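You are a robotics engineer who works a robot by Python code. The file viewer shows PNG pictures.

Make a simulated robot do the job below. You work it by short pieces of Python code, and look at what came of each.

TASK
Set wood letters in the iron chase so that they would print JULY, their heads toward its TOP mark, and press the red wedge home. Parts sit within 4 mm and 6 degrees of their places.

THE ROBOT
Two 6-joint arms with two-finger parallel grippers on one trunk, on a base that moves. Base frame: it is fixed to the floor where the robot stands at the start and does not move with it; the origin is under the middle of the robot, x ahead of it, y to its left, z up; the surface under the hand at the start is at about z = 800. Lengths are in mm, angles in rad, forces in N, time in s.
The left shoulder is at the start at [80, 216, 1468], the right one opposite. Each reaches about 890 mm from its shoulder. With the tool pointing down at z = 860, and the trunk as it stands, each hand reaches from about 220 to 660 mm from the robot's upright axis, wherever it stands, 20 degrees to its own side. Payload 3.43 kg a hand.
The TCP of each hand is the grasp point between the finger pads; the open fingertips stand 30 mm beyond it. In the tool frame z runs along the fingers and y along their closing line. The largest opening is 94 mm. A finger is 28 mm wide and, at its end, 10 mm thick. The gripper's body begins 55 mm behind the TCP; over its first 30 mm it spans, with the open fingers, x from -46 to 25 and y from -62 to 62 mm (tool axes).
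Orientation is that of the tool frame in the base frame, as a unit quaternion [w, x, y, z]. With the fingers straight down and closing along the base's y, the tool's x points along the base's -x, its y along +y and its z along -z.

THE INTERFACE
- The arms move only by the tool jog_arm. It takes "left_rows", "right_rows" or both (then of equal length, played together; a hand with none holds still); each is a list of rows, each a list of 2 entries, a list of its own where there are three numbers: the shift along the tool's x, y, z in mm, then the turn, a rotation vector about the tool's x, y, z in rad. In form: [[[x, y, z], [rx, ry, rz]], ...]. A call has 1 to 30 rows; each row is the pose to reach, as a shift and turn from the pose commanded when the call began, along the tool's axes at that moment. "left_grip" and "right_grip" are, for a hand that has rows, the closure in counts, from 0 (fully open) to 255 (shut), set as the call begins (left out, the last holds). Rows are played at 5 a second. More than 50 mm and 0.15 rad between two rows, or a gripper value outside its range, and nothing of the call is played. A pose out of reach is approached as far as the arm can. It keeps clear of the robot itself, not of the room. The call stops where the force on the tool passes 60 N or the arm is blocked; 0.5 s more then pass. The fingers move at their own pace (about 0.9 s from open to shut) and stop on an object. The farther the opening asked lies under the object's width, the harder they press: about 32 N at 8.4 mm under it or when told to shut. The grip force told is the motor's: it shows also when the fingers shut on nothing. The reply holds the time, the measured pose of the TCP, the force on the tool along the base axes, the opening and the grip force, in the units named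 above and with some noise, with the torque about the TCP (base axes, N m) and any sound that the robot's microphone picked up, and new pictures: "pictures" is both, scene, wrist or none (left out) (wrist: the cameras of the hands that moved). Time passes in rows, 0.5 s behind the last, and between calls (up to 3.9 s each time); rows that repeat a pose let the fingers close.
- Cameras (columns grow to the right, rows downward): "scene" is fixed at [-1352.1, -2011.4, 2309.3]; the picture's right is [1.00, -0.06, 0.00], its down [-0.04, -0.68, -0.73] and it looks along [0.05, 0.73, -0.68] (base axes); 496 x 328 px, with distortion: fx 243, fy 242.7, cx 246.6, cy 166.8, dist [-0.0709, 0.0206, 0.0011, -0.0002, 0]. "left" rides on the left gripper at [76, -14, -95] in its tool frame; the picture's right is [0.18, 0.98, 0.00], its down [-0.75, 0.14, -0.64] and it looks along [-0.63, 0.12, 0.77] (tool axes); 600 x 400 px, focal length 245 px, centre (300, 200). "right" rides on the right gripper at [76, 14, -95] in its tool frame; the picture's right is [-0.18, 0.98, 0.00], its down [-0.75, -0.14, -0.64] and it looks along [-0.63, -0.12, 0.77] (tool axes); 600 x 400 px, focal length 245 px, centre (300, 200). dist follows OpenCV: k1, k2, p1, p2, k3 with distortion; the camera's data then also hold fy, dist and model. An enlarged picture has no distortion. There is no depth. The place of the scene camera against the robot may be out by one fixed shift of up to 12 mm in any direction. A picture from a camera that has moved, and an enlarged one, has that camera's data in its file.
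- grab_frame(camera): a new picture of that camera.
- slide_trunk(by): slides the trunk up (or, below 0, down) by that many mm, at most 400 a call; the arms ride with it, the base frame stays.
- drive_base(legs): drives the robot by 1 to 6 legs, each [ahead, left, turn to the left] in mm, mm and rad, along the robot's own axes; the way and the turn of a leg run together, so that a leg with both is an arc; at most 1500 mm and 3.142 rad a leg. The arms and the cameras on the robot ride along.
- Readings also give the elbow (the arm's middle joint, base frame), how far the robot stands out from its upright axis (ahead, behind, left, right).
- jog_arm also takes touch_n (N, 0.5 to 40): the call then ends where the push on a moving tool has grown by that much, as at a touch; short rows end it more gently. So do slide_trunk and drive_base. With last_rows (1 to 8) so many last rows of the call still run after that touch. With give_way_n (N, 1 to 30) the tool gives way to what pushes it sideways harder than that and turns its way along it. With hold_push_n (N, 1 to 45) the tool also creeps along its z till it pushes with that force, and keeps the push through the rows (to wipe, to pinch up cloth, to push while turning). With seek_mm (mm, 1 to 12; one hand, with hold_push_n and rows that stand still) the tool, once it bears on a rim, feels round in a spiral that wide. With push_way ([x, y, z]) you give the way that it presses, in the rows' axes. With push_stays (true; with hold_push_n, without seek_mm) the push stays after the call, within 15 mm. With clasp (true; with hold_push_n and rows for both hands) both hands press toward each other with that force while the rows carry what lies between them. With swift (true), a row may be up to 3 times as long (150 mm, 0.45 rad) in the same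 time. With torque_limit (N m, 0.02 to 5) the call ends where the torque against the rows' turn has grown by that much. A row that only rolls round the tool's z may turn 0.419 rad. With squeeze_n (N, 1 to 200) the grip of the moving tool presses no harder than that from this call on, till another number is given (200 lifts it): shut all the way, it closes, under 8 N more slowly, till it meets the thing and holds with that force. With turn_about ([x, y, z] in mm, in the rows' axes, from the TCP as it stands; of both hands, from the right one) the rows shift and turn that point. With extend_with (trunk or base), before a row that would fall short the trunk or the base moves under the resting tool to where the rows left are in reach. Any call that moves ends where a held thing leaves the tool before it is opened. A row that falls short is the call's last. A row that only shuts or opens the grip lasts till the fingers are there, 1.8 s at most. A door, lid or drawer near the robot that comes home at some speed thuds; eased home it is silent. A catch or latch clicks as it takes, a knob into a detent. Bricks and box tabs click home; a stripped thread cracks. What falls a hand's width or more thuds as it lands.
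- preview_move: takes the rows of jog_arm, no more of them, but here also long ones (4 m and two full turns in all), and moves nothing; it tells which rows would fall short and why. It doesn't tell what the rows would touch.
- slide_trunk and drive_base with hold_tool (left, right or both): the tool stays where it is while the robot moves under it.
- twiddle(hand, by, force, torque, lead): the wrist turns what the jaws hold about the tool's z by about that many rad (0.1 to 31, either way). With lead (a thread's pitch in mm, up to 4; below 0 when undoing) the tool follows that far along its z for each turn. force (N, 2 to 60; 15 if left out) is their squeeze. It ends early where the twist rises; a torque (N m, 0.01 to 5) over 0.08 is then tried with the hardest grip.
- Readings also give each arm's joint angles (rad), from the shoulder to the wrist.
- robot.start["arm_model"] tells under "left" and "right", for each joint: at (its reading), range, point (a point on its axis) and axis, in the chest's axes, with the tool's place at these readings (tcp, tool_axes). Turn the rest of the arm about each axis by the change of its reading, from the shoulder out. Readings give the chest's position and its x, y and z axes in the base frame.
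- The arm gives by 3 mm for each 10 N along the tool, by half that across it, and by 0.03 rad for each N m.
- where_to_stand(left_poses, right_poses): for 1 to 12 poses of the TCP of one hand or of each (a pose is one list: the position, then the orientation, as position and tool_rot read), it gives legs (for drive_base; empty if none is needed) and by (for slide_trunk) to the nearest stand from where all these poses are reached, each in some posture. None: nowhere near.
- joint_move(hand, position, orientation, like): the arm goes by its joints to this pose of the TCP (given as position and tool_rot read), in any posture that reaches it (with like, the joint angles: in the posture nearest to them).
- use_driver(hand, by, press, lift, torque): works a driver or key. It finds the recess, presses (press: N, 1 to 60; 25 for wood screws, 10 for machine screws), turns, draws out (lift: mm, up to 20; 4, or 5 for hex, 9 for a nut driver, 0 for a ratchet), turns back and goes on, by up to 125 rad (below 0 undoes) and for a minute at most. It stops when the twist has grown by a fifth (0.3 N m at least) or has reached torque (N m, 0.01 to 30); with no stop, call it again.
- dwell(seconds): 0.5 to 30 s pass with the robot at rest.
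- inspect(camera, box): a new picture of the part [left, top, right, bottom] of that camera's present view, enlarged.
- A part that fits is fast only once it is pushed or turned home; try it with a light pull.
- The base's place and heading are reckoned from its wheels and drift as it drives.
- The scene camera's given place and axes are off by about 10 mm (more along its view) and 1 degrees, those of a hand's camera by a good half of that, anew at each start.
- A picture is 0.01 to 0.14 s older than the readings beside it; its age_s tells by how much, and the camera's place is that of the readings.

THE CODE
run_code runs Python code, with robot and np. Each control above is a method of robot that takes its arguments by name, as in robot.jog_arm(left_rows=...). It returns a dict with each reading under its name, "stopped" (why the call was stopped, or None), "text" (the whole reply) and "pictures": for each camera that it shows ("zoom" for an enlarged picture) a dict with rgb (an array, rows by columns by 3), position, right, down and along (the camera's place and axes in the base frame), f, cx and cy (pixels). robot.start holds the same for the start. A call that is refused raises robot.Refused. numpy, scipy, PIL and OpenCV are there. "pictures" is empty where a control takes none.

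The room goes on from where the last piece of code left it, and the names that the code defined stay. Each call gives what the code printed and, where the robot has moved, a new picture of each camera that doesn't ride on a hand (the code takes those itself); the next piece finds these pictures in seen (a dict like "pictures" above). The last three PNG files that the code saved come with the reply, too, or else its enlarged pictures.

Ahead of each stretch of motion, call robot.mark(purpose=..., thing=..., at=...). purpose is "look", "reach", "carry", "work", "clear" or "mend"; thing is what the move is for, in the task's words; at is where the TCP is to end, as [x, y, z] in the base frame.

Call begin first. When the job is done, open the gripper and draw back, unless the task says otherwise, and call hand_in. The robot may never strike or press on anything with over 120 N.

Request:
begin()

```text
The code runs in /workdir/runs/start0.
clock: 0.0
left_position: [499.1, 202.0, 1018.9]
left_tool_rot: [0.0, 0.0, 1.0, 0.0]
left_wrist_force: [-0.2, -0.1, 1.1]
left_wrist_torque: [0.03, 0.02, 0.02]
left_finger_gap: 94.4
left_grasp_force: 0.1
left_joint angles: [-0.031, 0.223, 0.0, 1.785, 0.0, -2.011, 0.031]
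left_elbow: [196.3, 211.5, 1120.9]
right_position: [558.8, -227.0, 1043.5]
right_tool_rot: [0.001, 0.001, 1.0, 0.0]
right_wrist_force: [0.1, -0.5, 0.1]
right_wrist_torque: [0.0, 0.04, 0.04]
right_finger_gap: 93.7
right_grasp_force: 0.1
right_joint angles: [0.024, 0.398, 0.0, 1.613, 0.0, -2.011, -0.024]
right_elbow: [256.7, -219.4, 1147.1]
trunk travel left (down, up): [-799.0, 41.0]
robot x, y, heading: [0.6, -0.3, -0.0]
stands out: [604.0, 380.0, 371.0, 383.0]
chest position: [0.8, -0.3, 1466.8]
chest axes: [[1.0, 0.0, -0.0002], [0.0, 1.0, 0.0], [0.0002, 0.0, 1.0]]
at 0 s; pictures: scene
```

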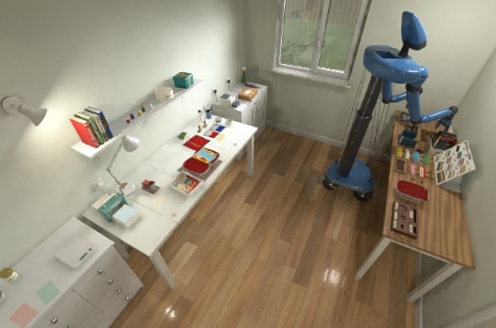

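```python
from PIL import Image
import cv2
def save(p,name,scale=1):
    im=Image.fromarray(p['rgb'])
    if scale!=1: im=im.resize((int(im.width*scale),int(im.height*scale)),Image.LANCZOS)
    im.save(name)
r=robot.inspect(camera='scene',box=[380,90,490,200]); z=r['pictures']['zoom']; save(z,'z.png'); print(z['rgb'].shape)
L=robot.grab_frame(camera='left')['pictures']['left']; save(L,'l.png',2)
R=robot.grab_frame(camera='right')['pictures']['right']; save(R,'r.png',2)
for p in (L,R): print({k:v for k,v in p.items() if k!='rgb'})
print(robot.start['arm_model'])
```

```text
(324, 496, 3)
{'position': array([ 423.3,  187.4, 1112.2]), 'right': array([-1.845e-01,  9.828e-01,  5.000e-04]), 'down': array([0.7531, 0.1411, 0.6425]), 'along': array([ 0.6315,  0.1189, -0.7662]), 'f': 245.3, 'cx': 300.0, 'cy': 200.0, 'age_s': 0.127}
{'position': array([ 480.5, -214.1, 1139.7]), 'right': array([1.852e-01, 9.827e-01, 8.000e-04]), 'down': array([ 0.7543, -0.1427,  0.6409]), 'along': array([ 0.6299, -0.1181, -0.7676]), 'f': 245.3, 'cx': 300.0, 'cy': 200.0, 'age_s': 0.115}
{'left': {'at': [-0.03211, 0.2241, 0.0, 1.78582, 0.0, -2.00992, 0.03211], 'range': [[-1.8675, 1.8675], [-1.15192, 2.16421], [0.0, 0.0], [0.03491, 2.56563], [-2.86234, 2.86234], [-2.00713, 2.00713], [-3.00197, 3.00197]], 'point': [[79.6, 215.6, 102.1], [79.6, 215.6, 0.2], [103.8, 214.9, -105.8], [196.3, 211.9, -344.9], [304.0, 208.4, -335.2], [499.3, 202.2, -243.3], [499.3, 202.2, -313.3]], 'axis': [[-0.0002, 0.0, 1.0], [-0.0321, -0.9995, 0.0], [0.0, 0.0, 0.0], [-0.0321, -0.9995, 0.0], [-0.9046, 0.029, -0.4253], [-0.0321, -0.9995, 0.0], [-0.0003, 0.0, 1.0]], 'slides': [False, False, False, False, False, False, False], 'tcp': [499.3, 202.2, -448.3], 'tool_axes': [[-1.0, 0.0, -0.0003], [0.0, 1.0, 0.0], [0.0003, 0.0, -1.0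]]}, 'right': {'at': [0.02513, 0.39811, 0.0, 1.61199, 0.0, -2.0101, -0.02513], 'range': [[-1.8675, 1.8675], [-1.15192, 2.16421], [0.0, 0.0], [0.03491, 2.56563], [-2.86234, 2.86234], [-2.00713, 2.00713], [-3.00197, 3.00197]], 'point': [[79.6, -215.6, 102.1], [79.6, -215.6, 0.2], [121.8, -216.7, -100.0], [254.3, -220.0, -319.5], [362.0, -222.7, -309.7], [557.3, -227.7, -217.8], [557.3, -227.7, -287.8]], 'axis': [[0.0002, 0.0, -1.0], [-0.0252, -0.9997, 0.0], [0.0, 0.0, 0.0], [-0.0252, -0.9997, 0.0], [0.9046, -0.0228, 0.4256], [-0.0252, -0.9997, 0.0001], [0.0004, -0.0001, -1.0]], 'slides': [False, False, False, False, False, False, False], 'tcp': [557.4, -227.7, -422.8], 'tool_axes': [[-1.0, 0.0001, -0.0004], [0.0001, 1.0, -0.0001], [0.0004, -0.0001, -1.0]]}}
at 0 s; pictures: z.png, l.png, r.png
```

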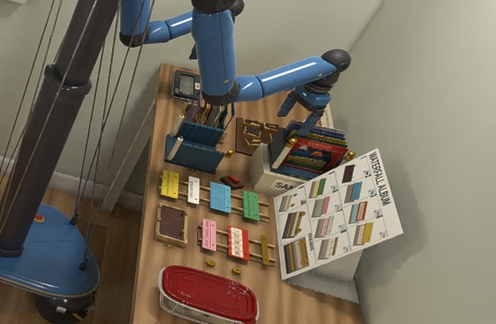

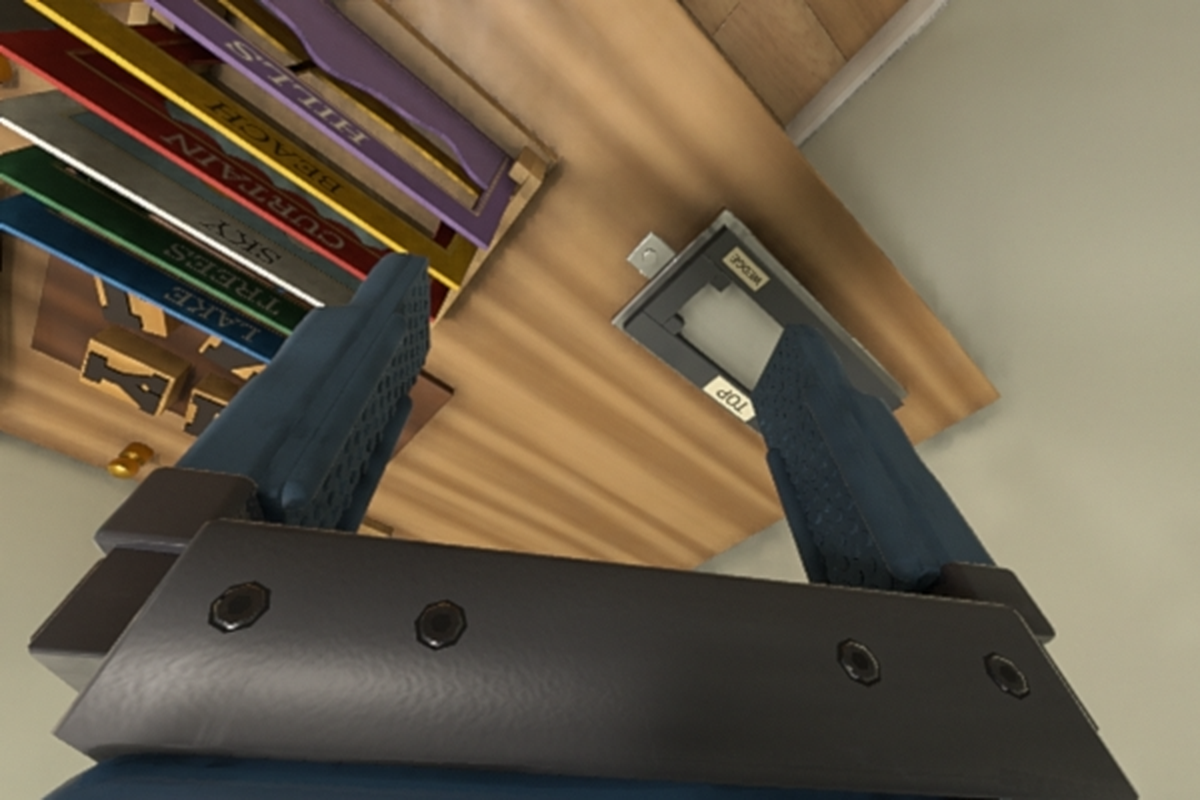

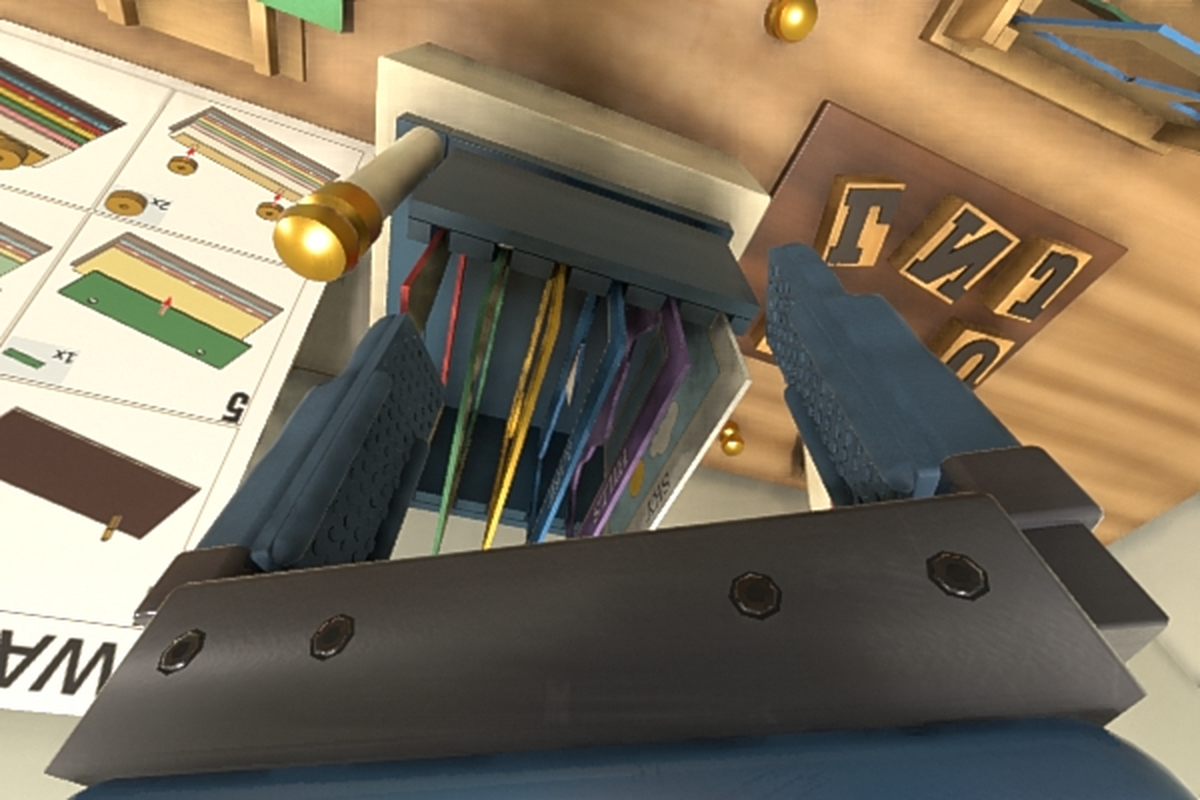

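```python
def insp(cam,box,name,scale=2):
    r=robot.inspect(camera=cam,box=box); z=r['pictures']['zoom']; save(z,name,scale); return z
S1=insp('scene',[405,100,465,140],'s1.png',2.5)
print({k:v for k,v in S1.items() if k!='rgb'})
L1=insp('left',[290,90,470,210],'l1.png')
print({k:v for k,v in L1.items() if k!='rgb'})
def proj(p,P):
    P=np.asarray(P,float); d=P-p['position']
    z=d@p['along']; 
    return np.stack([p['cx']+p['f']*(d@p['right'])/z, p['cy']+p.get('fy',p['f'])*(d@p['down'])/z],-1)
def ray(p,u,v):
    d=p['along']+p['right']*(u-p['cx'])/p['f']+p['down']*(v-p['cy'])/p.get('fy',p['f']); return d/np.linalg.norm(d)
def onz(p,u,v,z):
    d=ray(p,u,v); return p['position']+d*(z-p['position'][2])/d[2]
def ortho(p,z,x0,x1,y0,y1,s=2,grid=50):
    # up = +x, left = +y
    xs=x1-(np.arange(int((x1-x0)*s))+.5)/s; ys=y1-(np.arange(int((y1-y0)*s))+.5)/s
    X,Y=np.meshgrid(xs,ys,indexing='ij')
    uv=proj(p,np.stack([X,Y,np.full_like(X,z)],-1)).astype(np.float32)
    im=cv2.remap(p['rgb'],uv[...,0]-.5,uv[...,1]-.5,cv2.INTER_CUBIC)
    im=np.ascontiguousarray(im)
    if grid:
        for x in range(int(np.ceil(x0/grid))*grid,int(x1)+1,grid):
            r=int((x1-x)*s); cv2.line(im,(0,r),(12,r),(0,255,255),1); cv2.putText(im,str(x),(14,r+4),0,.4,(0,255,255),1)
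            for y in range(int(np.ceil(y0/grid))*grid,int(y1)+1,grid):
                c=int((y1-y)*s); cv2.drawMarker(im,(c,r),(0,255,255),cv2.MARKER_CROSS,6,1)
        for y in range(int(np.ceil(y0/grid))*grid,int(y1)+1,grid):
            c=int((y1-y)*s); cv2.putText(im,str(y),(c-12,12),0,.4,(0,255,255),1)
    return im
a=ortho(L,800,300,850,-300,500,1.4); b=ortho(R,800,300,850,-300,500,1.4)
Image.fromarray(np.vstack([a,b])).save('o.png')
```

```text
{'position': array([-1352.1, -2011.4,  2309.3]), 'right': array([ 0.9979, -0.0641,  0.    ]), 'down': array([-0.0437, -0.6805, -0.7314]), 'along': array([ 0.0469,  0.7299, -0.6819]), 'f': 1798.7, 'cx': -1207.6, 'cy': 526.6, 'age_s': 0.115}
{'position': array([ 423.3,  187.4, 1112.2]), 'right': array([-1.845e-01,  9.828e-01,  5.000e-04]), 'down': array([0.7531, 0.1411, 0.6425]), 'along': array([ 0.6315,  0.1189, -0.7662]), 'f': 817.8, 'cx': 33.3, 'cy': 366.7, 'age_s': 0.127}
at 0 s; pictures: s1.png, l1.png, o.png
```

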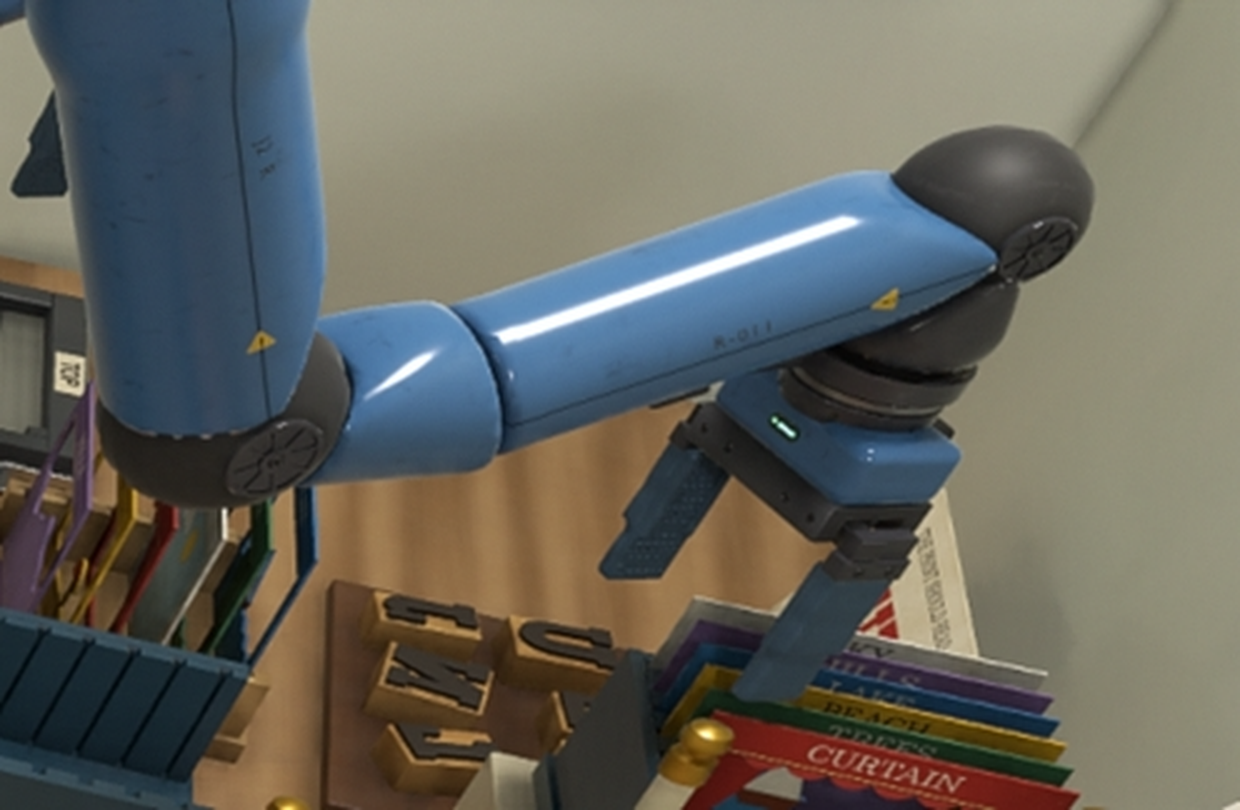

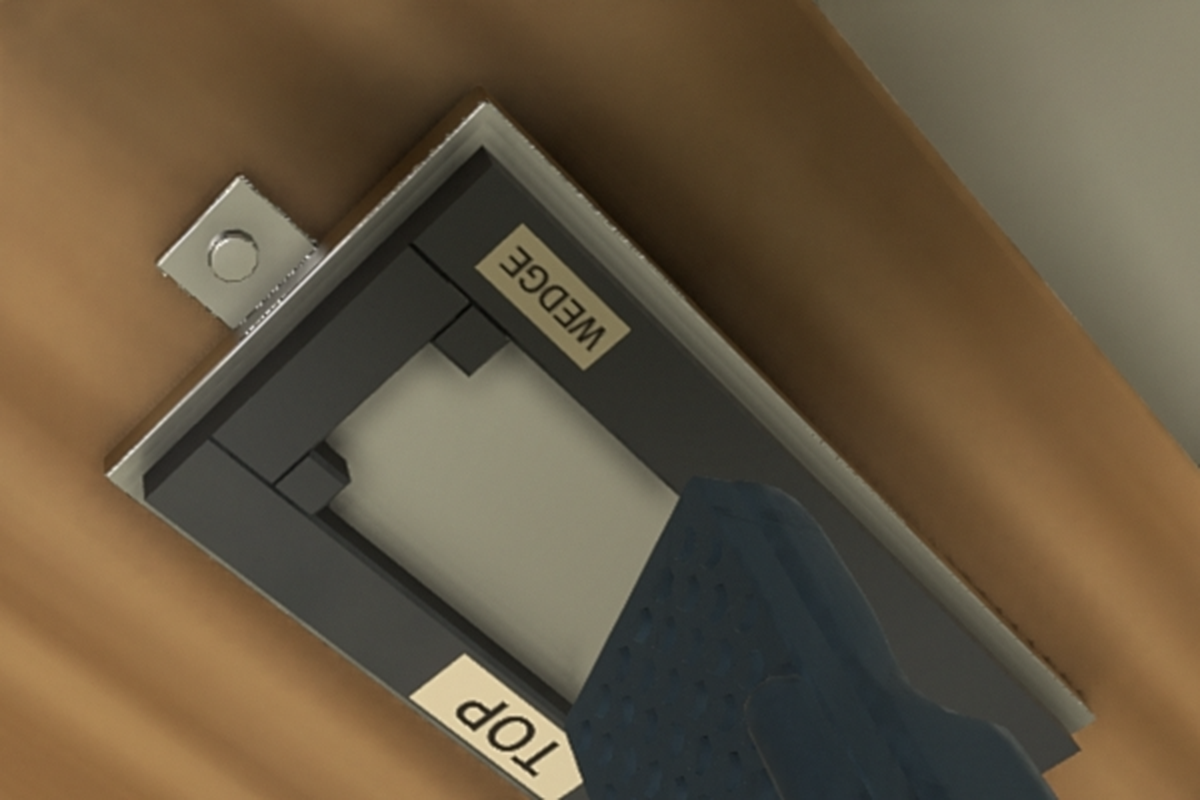

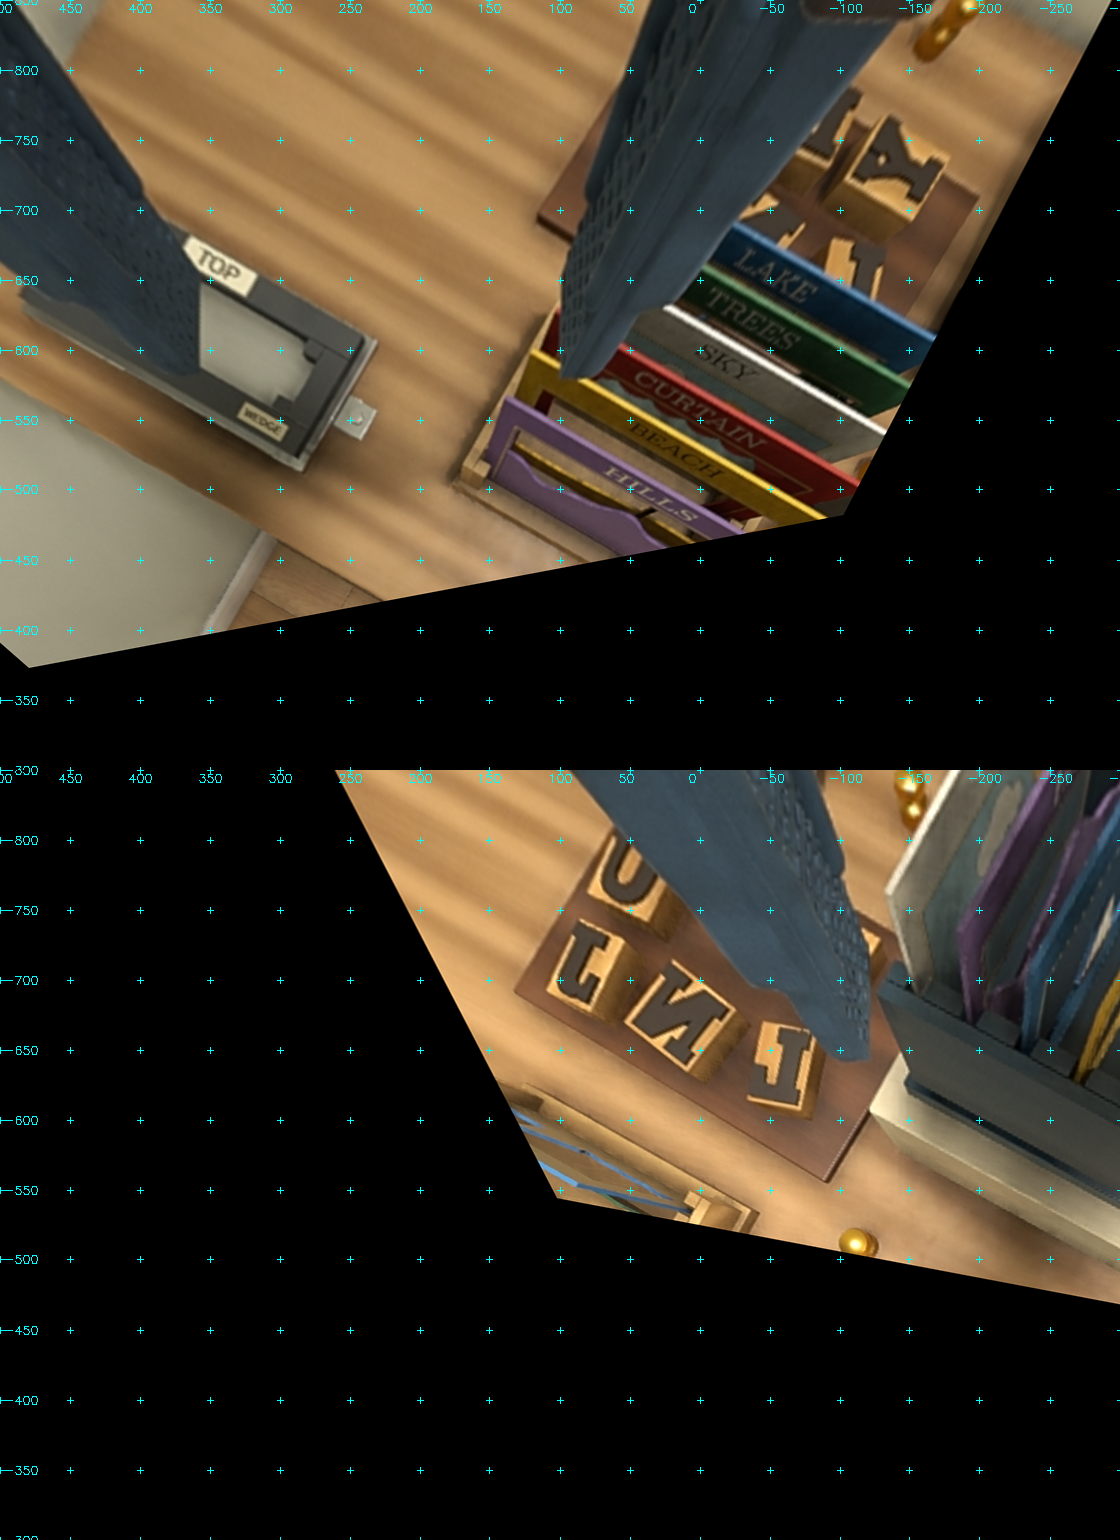

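```python
S2=insp('scene',[410,136,446,160],'s2.png',2.5)
S3=insp('scene',[395,105,440,135],'s3.png',2.5)
S4=insp('scene',[390,105,480,165],'s4.png',3)
```

```text
at 0 s; pictures: s2.png, s3.png, s4.png
```

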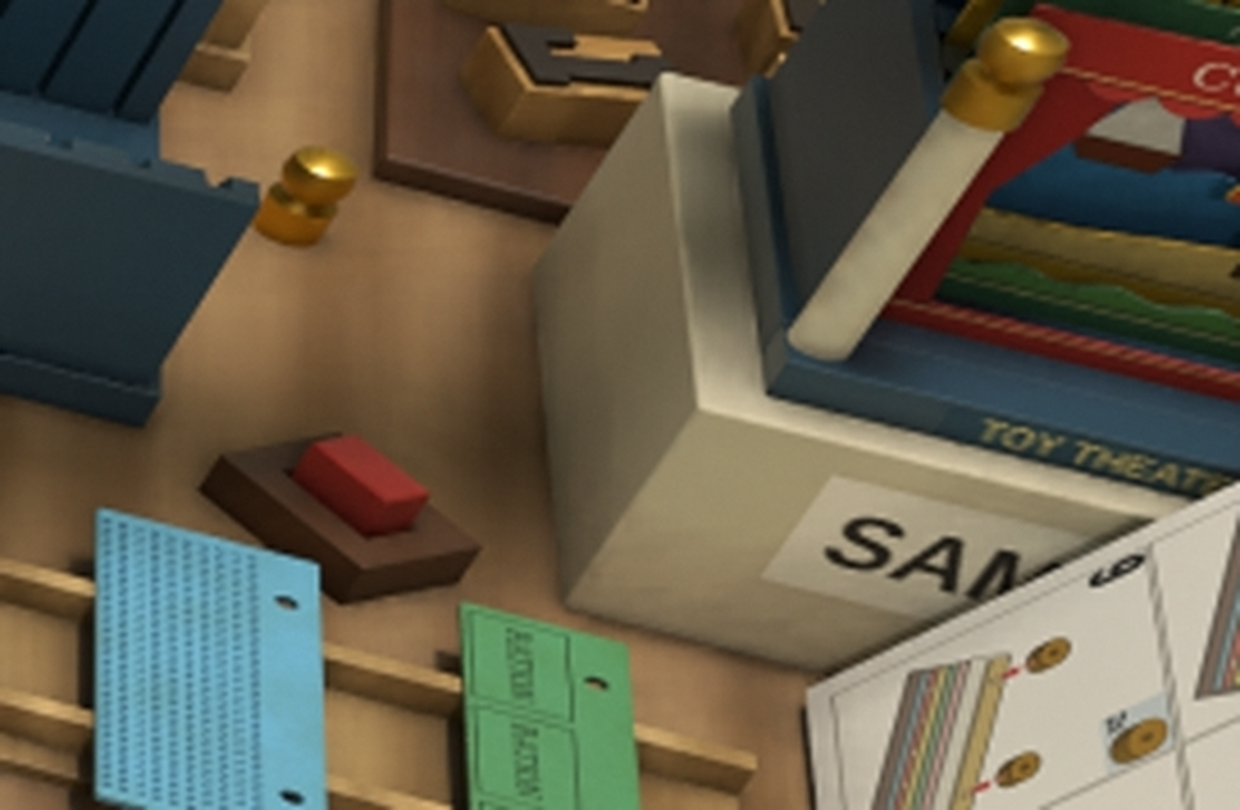

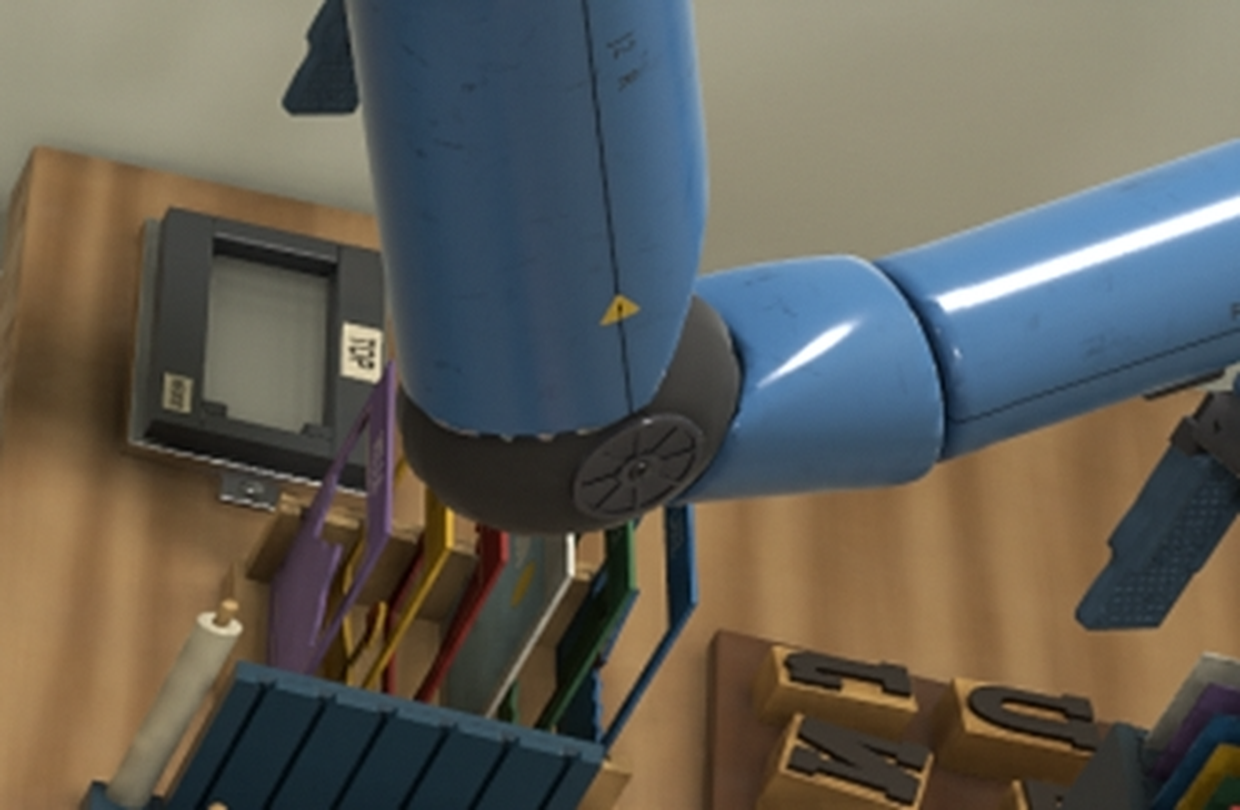

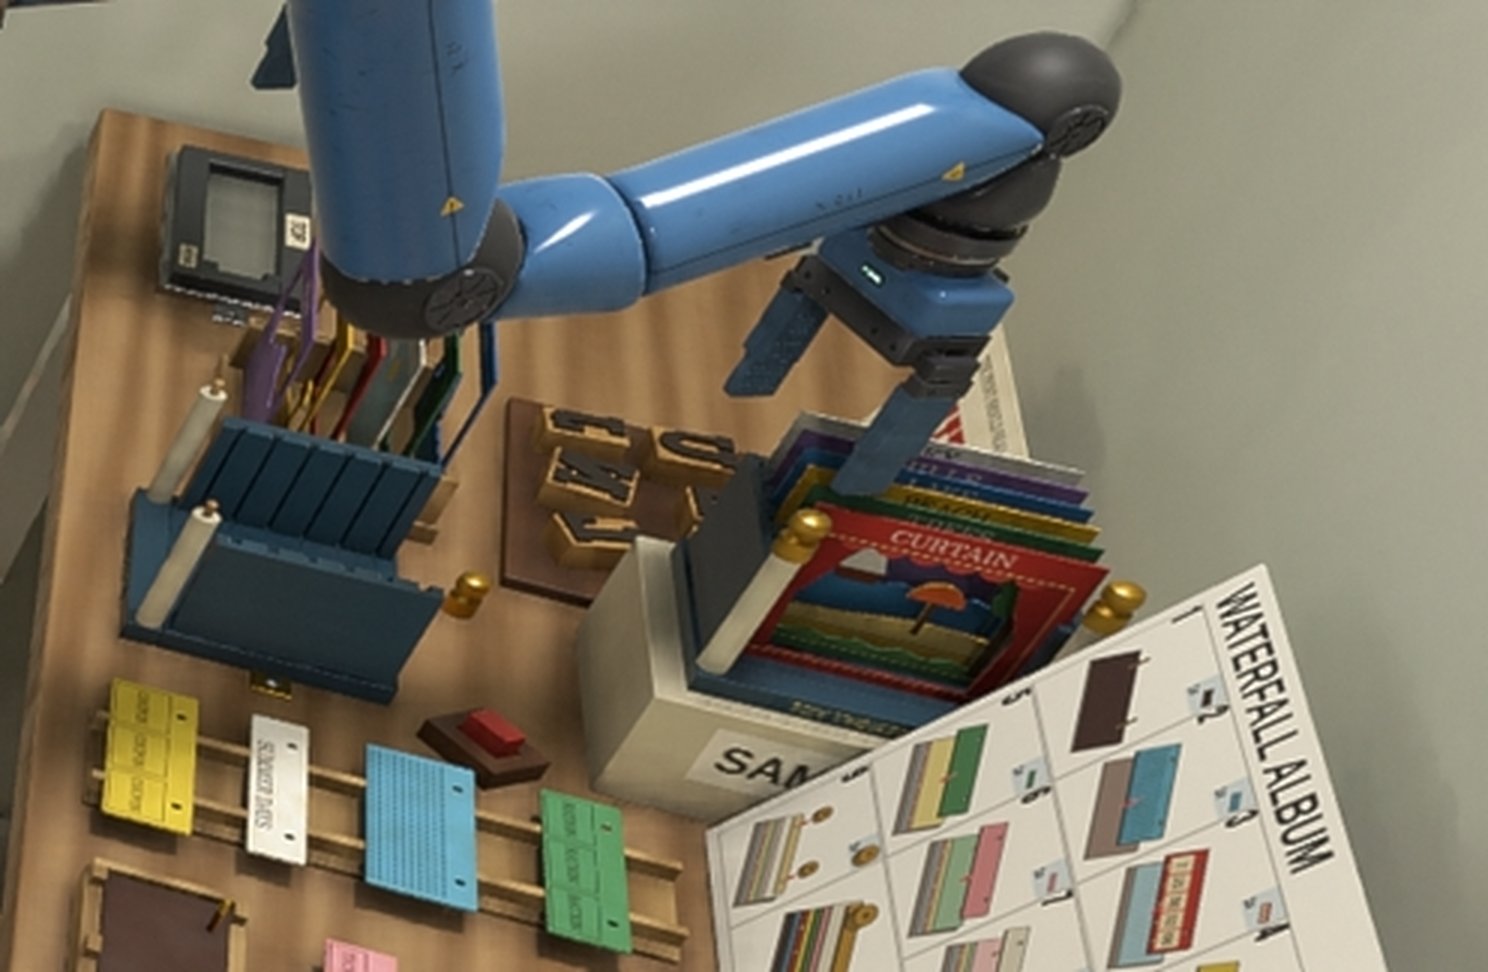

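```python
S5=insp('scene',[290,70,470,200],'s5.png',3)
im=np.array(Image.open('s5.png'))
for P in [(0,0,0),(200,0,0),(0,200,0),(0,-200,0),(-200,0,0),(0,0,800),(0,0,1468)]:
    u,v=proj(S5,P)*3; cv2.circle(im,(int(u),int(v)),4,(255,0,255),-1); cv2.putText(im,str(P),(int(u)+4,int(v)),0,.45,(255,255,0),1)
Image.fromarray(im).save('s5.png')
Image.fromarray(ortho(S4,800,200,950,-500,550,1.3)).save('o.png')
R1=insp('right',[390,60,570,200],'r1.png')
```

```text
at 0 s; pictures: s5.png, o.png, r1.png
```

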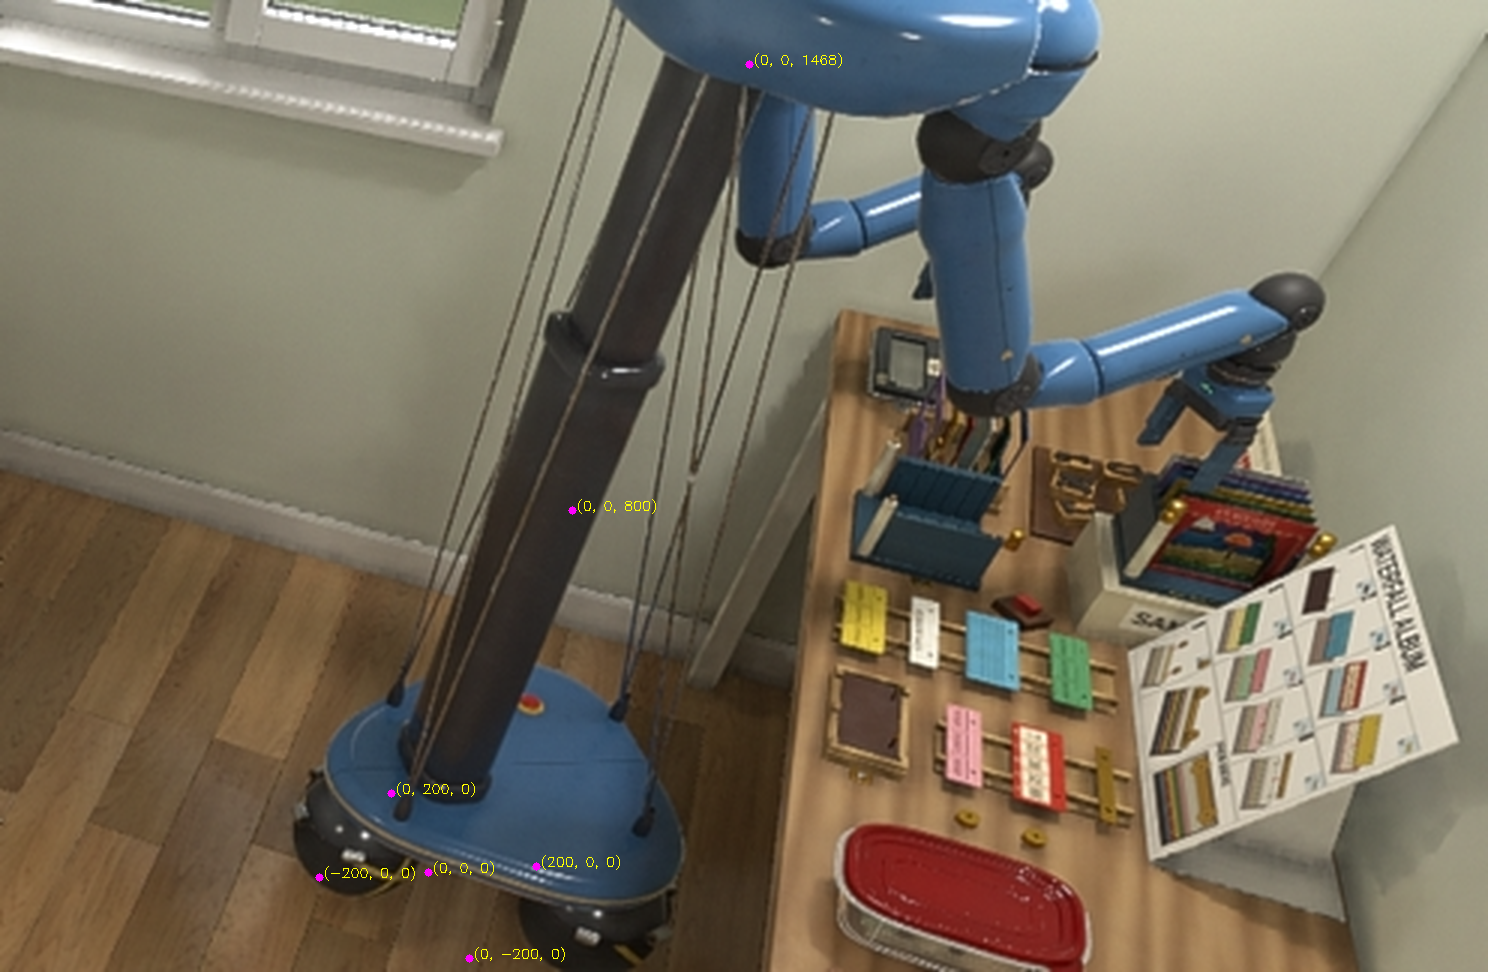

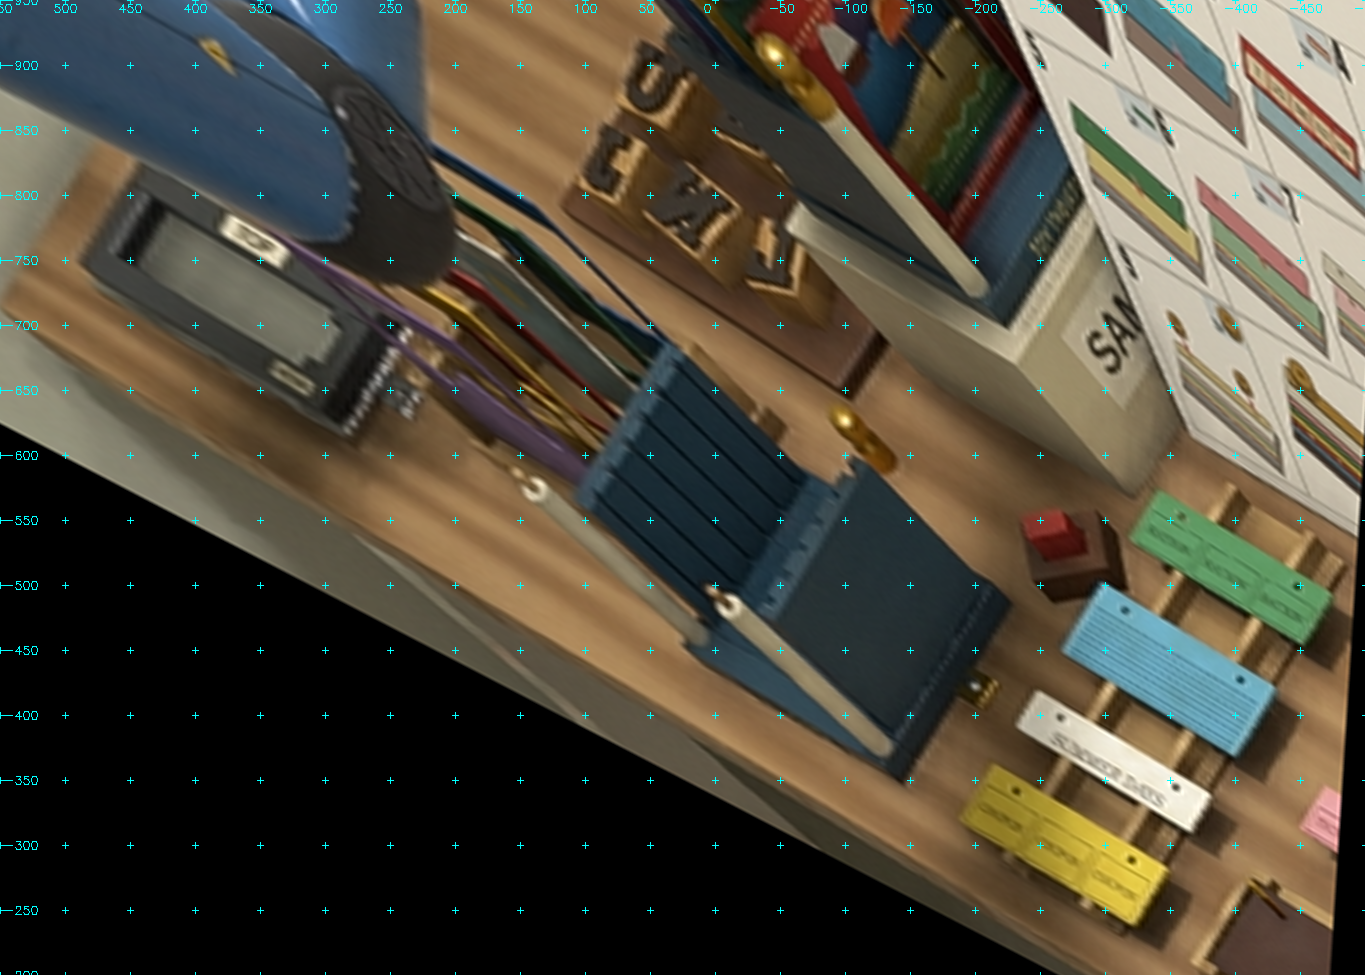

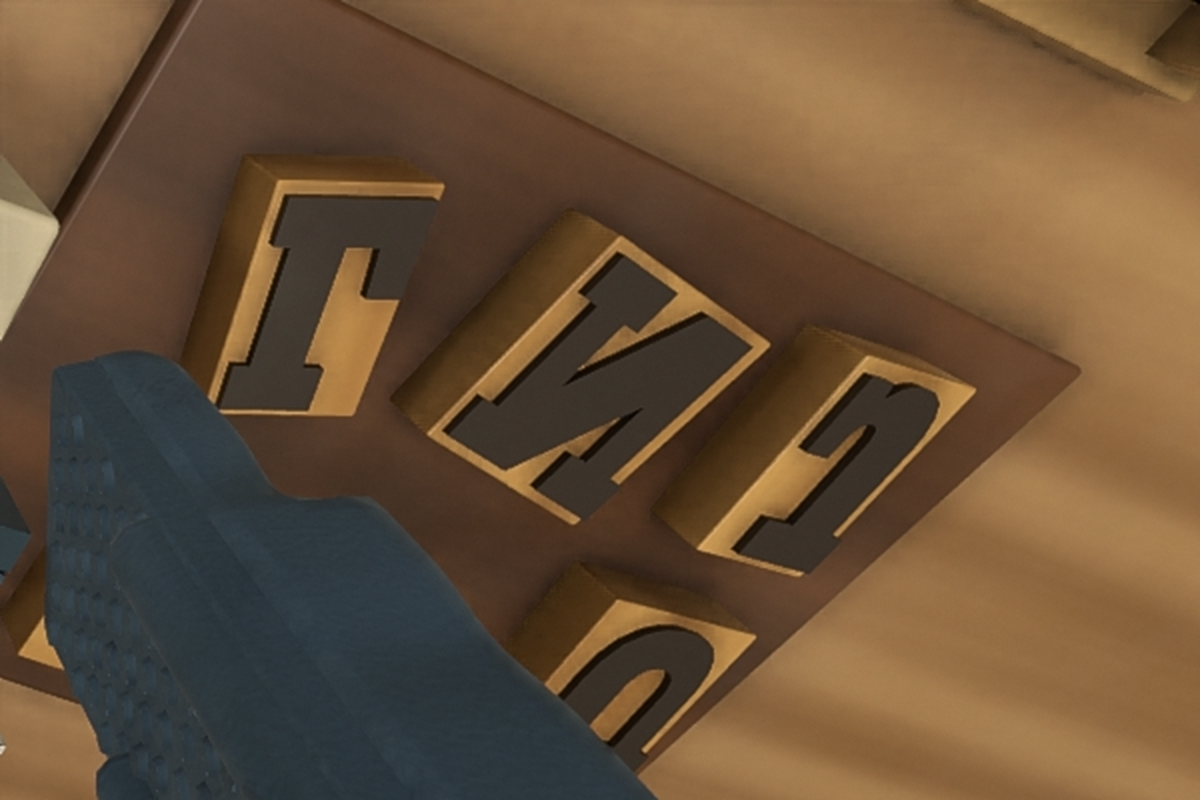

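```python
from scipy.spatial.transform import Rotation as Rot
from scipy.optimize import least_squares
def tri(obs):
    A=np.zeros((3,3));b=np.zeros(3)
    for p,u,v in obs:
        d=ray(p,u,v);M=np.eye(3)-np.outer(d,d);A+=M;b+=M@p['position']
    X=np.linalg.solve(A,b)
    return X,[round(float(np.linalg.norm(np.cross(X-p['position'],ray(p,u,v)))),1) for p,u,v in obs]
np.set_printoptions(precision=2,suppress=True)
c1,e=tri([(L,226,196),(R,564,124.5)]);print('tray corner',c1,e)
pts=[(c1,(507,400)),(onz(R,413,50,c1[2]),(502,580)),(onz(L,499.5,198.5,800),(104,111)),(onz(L,325,128,805),(232,315))]
def corr(p,w):
    q=dict(p);M=Rot.from_rotvec(w).as_matrix()
    for k in('right','down','along'): q[k]=M@p[k]
    return q
sol=least_squares(lambda w:np.concatenate([proj(corr(S4,w),P)*3-uv for P,uv in pts]+[w*50]),np.zeros(3));W=sol.x;print(np.degrees(W),sol.fun)
S4c=corr(S4,W);S2c=corr(S2,W);S3c=corr(S3,W);S5c=corr(S5,W)
th=np.radians(-29.4);U=np.array([np.cos(th),np.sin(th),0]);V=np.array([-np.sin(th),np.cos(th),0])
def uv(P): return np.array([P@U,P@V,P[2]])
for n,o in dict(finial=[(R,156,122.5),(S4c,808/3,527/3)],sky=[(R,375,191),(S4c,803/3,413/3)],boxcornerL=[(R,385,97.5),(S4c,638/3,539/3)],boxcornerR=[(R,189.5,29),(S4c,655/3,698/3)],
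   red=[(R,202,144),(S4c,820/3,505/3)],hills=[(L,243,124),(S3c,392/2.5,360/2.5)]).items():
    X,e=tri(o);print(n,X,uv(X),e)
def ortho_t(p,z,u0,u1,v0,v1,s=2,grid=50):
    q=dict(p);M=np.array([U,V,[0,0,1]])
    for k in('position','right','down','along'): q[k]=M@p[k]
    return ortho(q,z,u0,u1,v0,v1,s,grid)
Image.fromarray(ortho_t(S4c,800,200,950,-350,850,1.2)).save('o.png')
# verticals in the scene picture: foot and top
def height(p,foot,top,s):
    F=onz(p,foot[0]/s,foot[1]/s,800)
    zs=np.arange(800,1200);e=np.linalg.norm(proj(p,np.c_[np.tile(F[:2],(400,1)),zs])*s-top,axis=1);return uv(F),zs[e.argmin()],e.min()
print('stage wall',height(S4c,(390,703),(443,592),3))
print('column',height(S4c,(143,635),(210,503),3))
print('wedge',uv(onz(S4c,492/3,728/3,835)),onz(S4c,492/3,728/3,835))
print('card foot',uv(onz(S5c,1128/3,652/3,800)),uv(onz(S5c,1150/3,860/3,800)))
for z in(950,1000,1050): print(z,uv(onz(S5c,1394/3,526/3,z)),uv(onz(S5c,1458/3,742/3,z)))
for n,a in dict(w1=(618,715),w2=(642,830),w3=(395,703),w4=(402,815)).items(): print(n,onz(S5c,a[0]/3,a[1]/3,250),uv(onz(S5c,a[0]/3,a[1]/3,250)))
print('mast foot',onz(S5c,445/3,770/3,250))
print('wall foot',uv(onz(S5c,100/3,503/3,0)),uv(onz(S5c,770/3,680/3,0)), 'leg',uv(onz(S5c,700/3,685/3,0)))
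```

```text
tray corner [682.36 118.32 813.9 ] [0.1, 0.1]
[-0.18  0.33  1.39] [ 0.14 -1.99  0.25  0.14  1.45 -1.17 -1.85  3.07 -0.15  0.29  1.21]
finial [ 518.41 -301.65 1008.56] [ 599.73   -8.31 1008.56] [0.3, 0.3]
sky [ 591.77 -183.1  1007.67] [ 605.44  130.98 1007.67] [1.1, 1.1]
boxcornerL [ 575.04 -145.71  884.74] [572.51 155.34 884.74] [1.6, 1.6]
boxcornerR [ 484.86 -310.72  885.34] [574.95 -32.69 885.34] [0.0, 0.0]
red [ 535.8  -282.51 1010.17] [ 605.48   16.9  1010.17] [1.0, 1.0]
hills [507.08 158.23 930.06] [364.1  386.77 930.06] [0.6, 0.6]
stage wall (array([465.01,  25.81, 800.  ]), np.int64(886), np.float64(12.989799888721159))
column (array([316.97,  33.54, 800.  ]), np.int64(907), np.float64(4.492293312614082))
wedge [507.73 -30.3  835.  ] [ 427.47 -275.65  835.  ]
card foot [642.65 -29.59 800.  ] [ 642.56 -450.34  800.  ]
950 [884.18 179.69 950.  ] [ 882.77 -279.56  950.  ]
1000 [ 844.64   84.21 1000.  ] [ 843.29 -358.15 1000.  ]
1050 [ 805.11  -11.27 1050.  ] [ 803.81 -436.74 1050.  ]
w1 [242.86 143.65 250.  ] [141.06 244.37 250.  ]
w2 [ 169.63 -130.9   250.  ] [212.04 -30.77 250.  ]
w3 [-137.6   192.48  250.  ] [-214.36  100.14  250.  ]
w4 [-211.6   -79.51  250.  ] [-145.32 -173.15  250.  ]
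mast foot [-105.49   21.82  250.  ]
wall foot [-959.06  787.83    0.  ] [439.89 813.96   0.  ] leg [316.16 734.66   0.  ]
at 0 s; pictures: o.png
```

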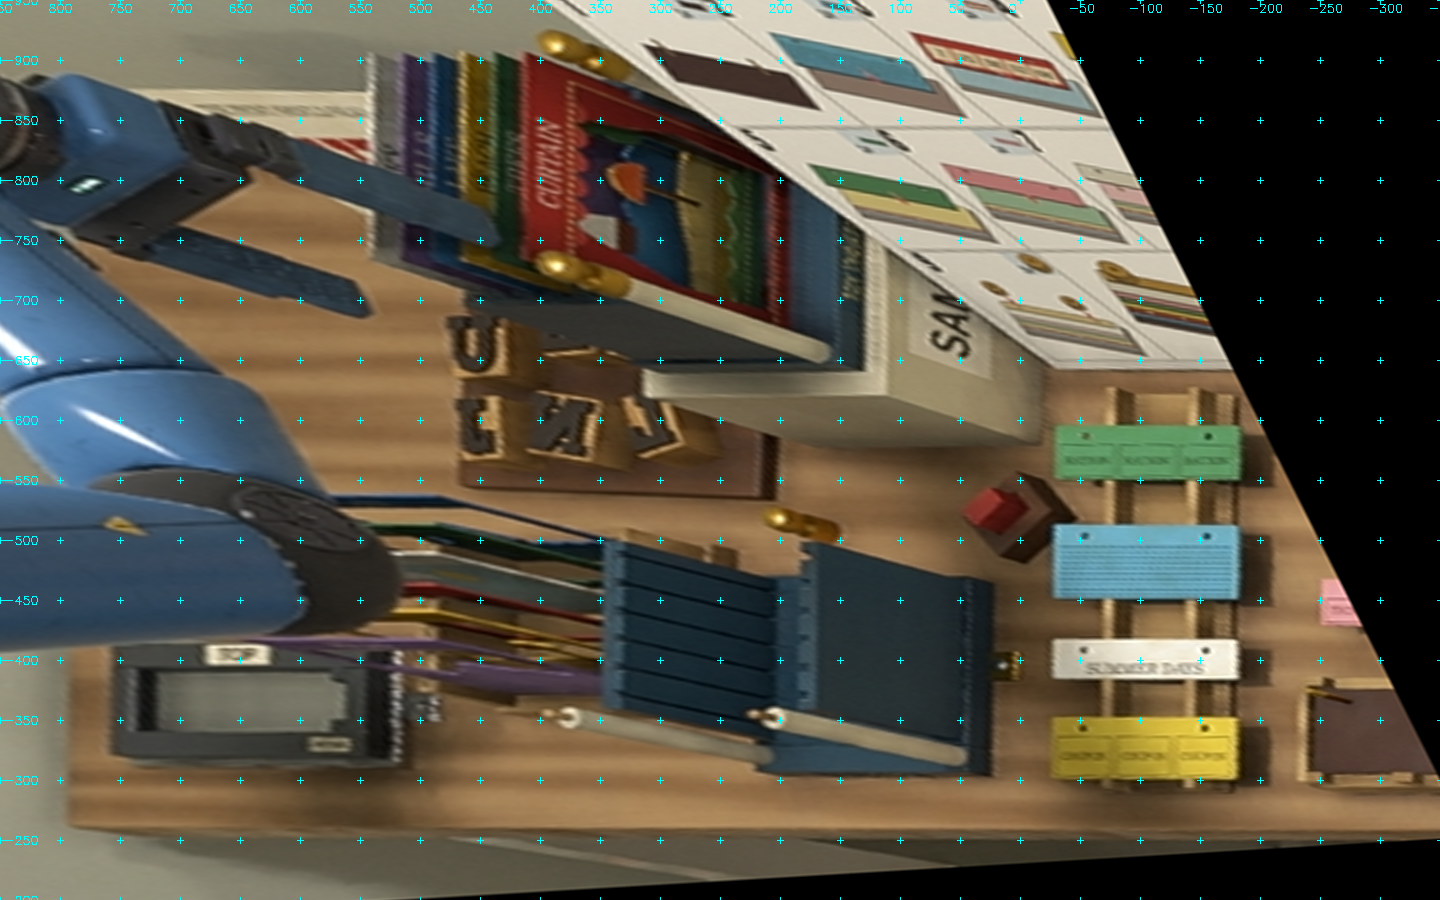

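```python
L2=insp('left',[10,120,160,245],'l2.png')
L3=insp('left',[330,0,510,120],'l3.png')
Image.fromarray(ortho_t(L1,818,280,430,470,740,5,10*5)).save('o.png')
print(uv(onz(L,392,63,0)),uv(onz(L,455,0,0)),uv(onz(L,499.5,198.5,800)),uv(onz(L,348,284,800)))
for n,o in dict(lake=[(R,1166/2,25/2),(S4c,497/3,382/3)],lake2=[(R,1166/2,25/2),(L,10,97)]).items():
    X,e=tri(o);print(n,X,uv(X),e)
print(uv(onz(L,5,112,930)),uv(onz(L,135,180,930)))
print([m for m in dir(robot) if not m.startswith('_')]); print(robot.start.keys())
```

```text
[200.48 791.9    0.  ] [-62.19 798.57   0.  ] [262.64 790.17 800.  ] [600.89 789.62 800.  ]
lake [524.63 -30.97 933.34] [472.27 230.56 933.34] [1.3, 1.3]
lake2 [524.99 -17.99 919.48] [466.21 242.05 919.48] [2.3, 2.3]
[469.49 246.12 930.  ] [471.82 339.56 930.  ]
['Refused', 'start']
dict_keys(['stopped', 'text', 'clock', 'left_position', 'left_tool_rot', 'left_wrist_force', 'left_wrist_torque', 'left_finger_gap', 'left_grasp_force', 'left_joint angles', 'left_elbow', 'right_position', 'right_tool_rot', 'right_wrist_force', 'right_wrist_torque', 'right_finger_gap', 'right_grasp_force', 'right_joint angles', 'right_elbow', 'trunk travel left (down, up)', 'robot x, y, heading', 'stands out', 'chest position', 'chest axes', 'pictures', 'arm_model'])
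at 0 s; pictures: l2.png, l3.png, o.png
```

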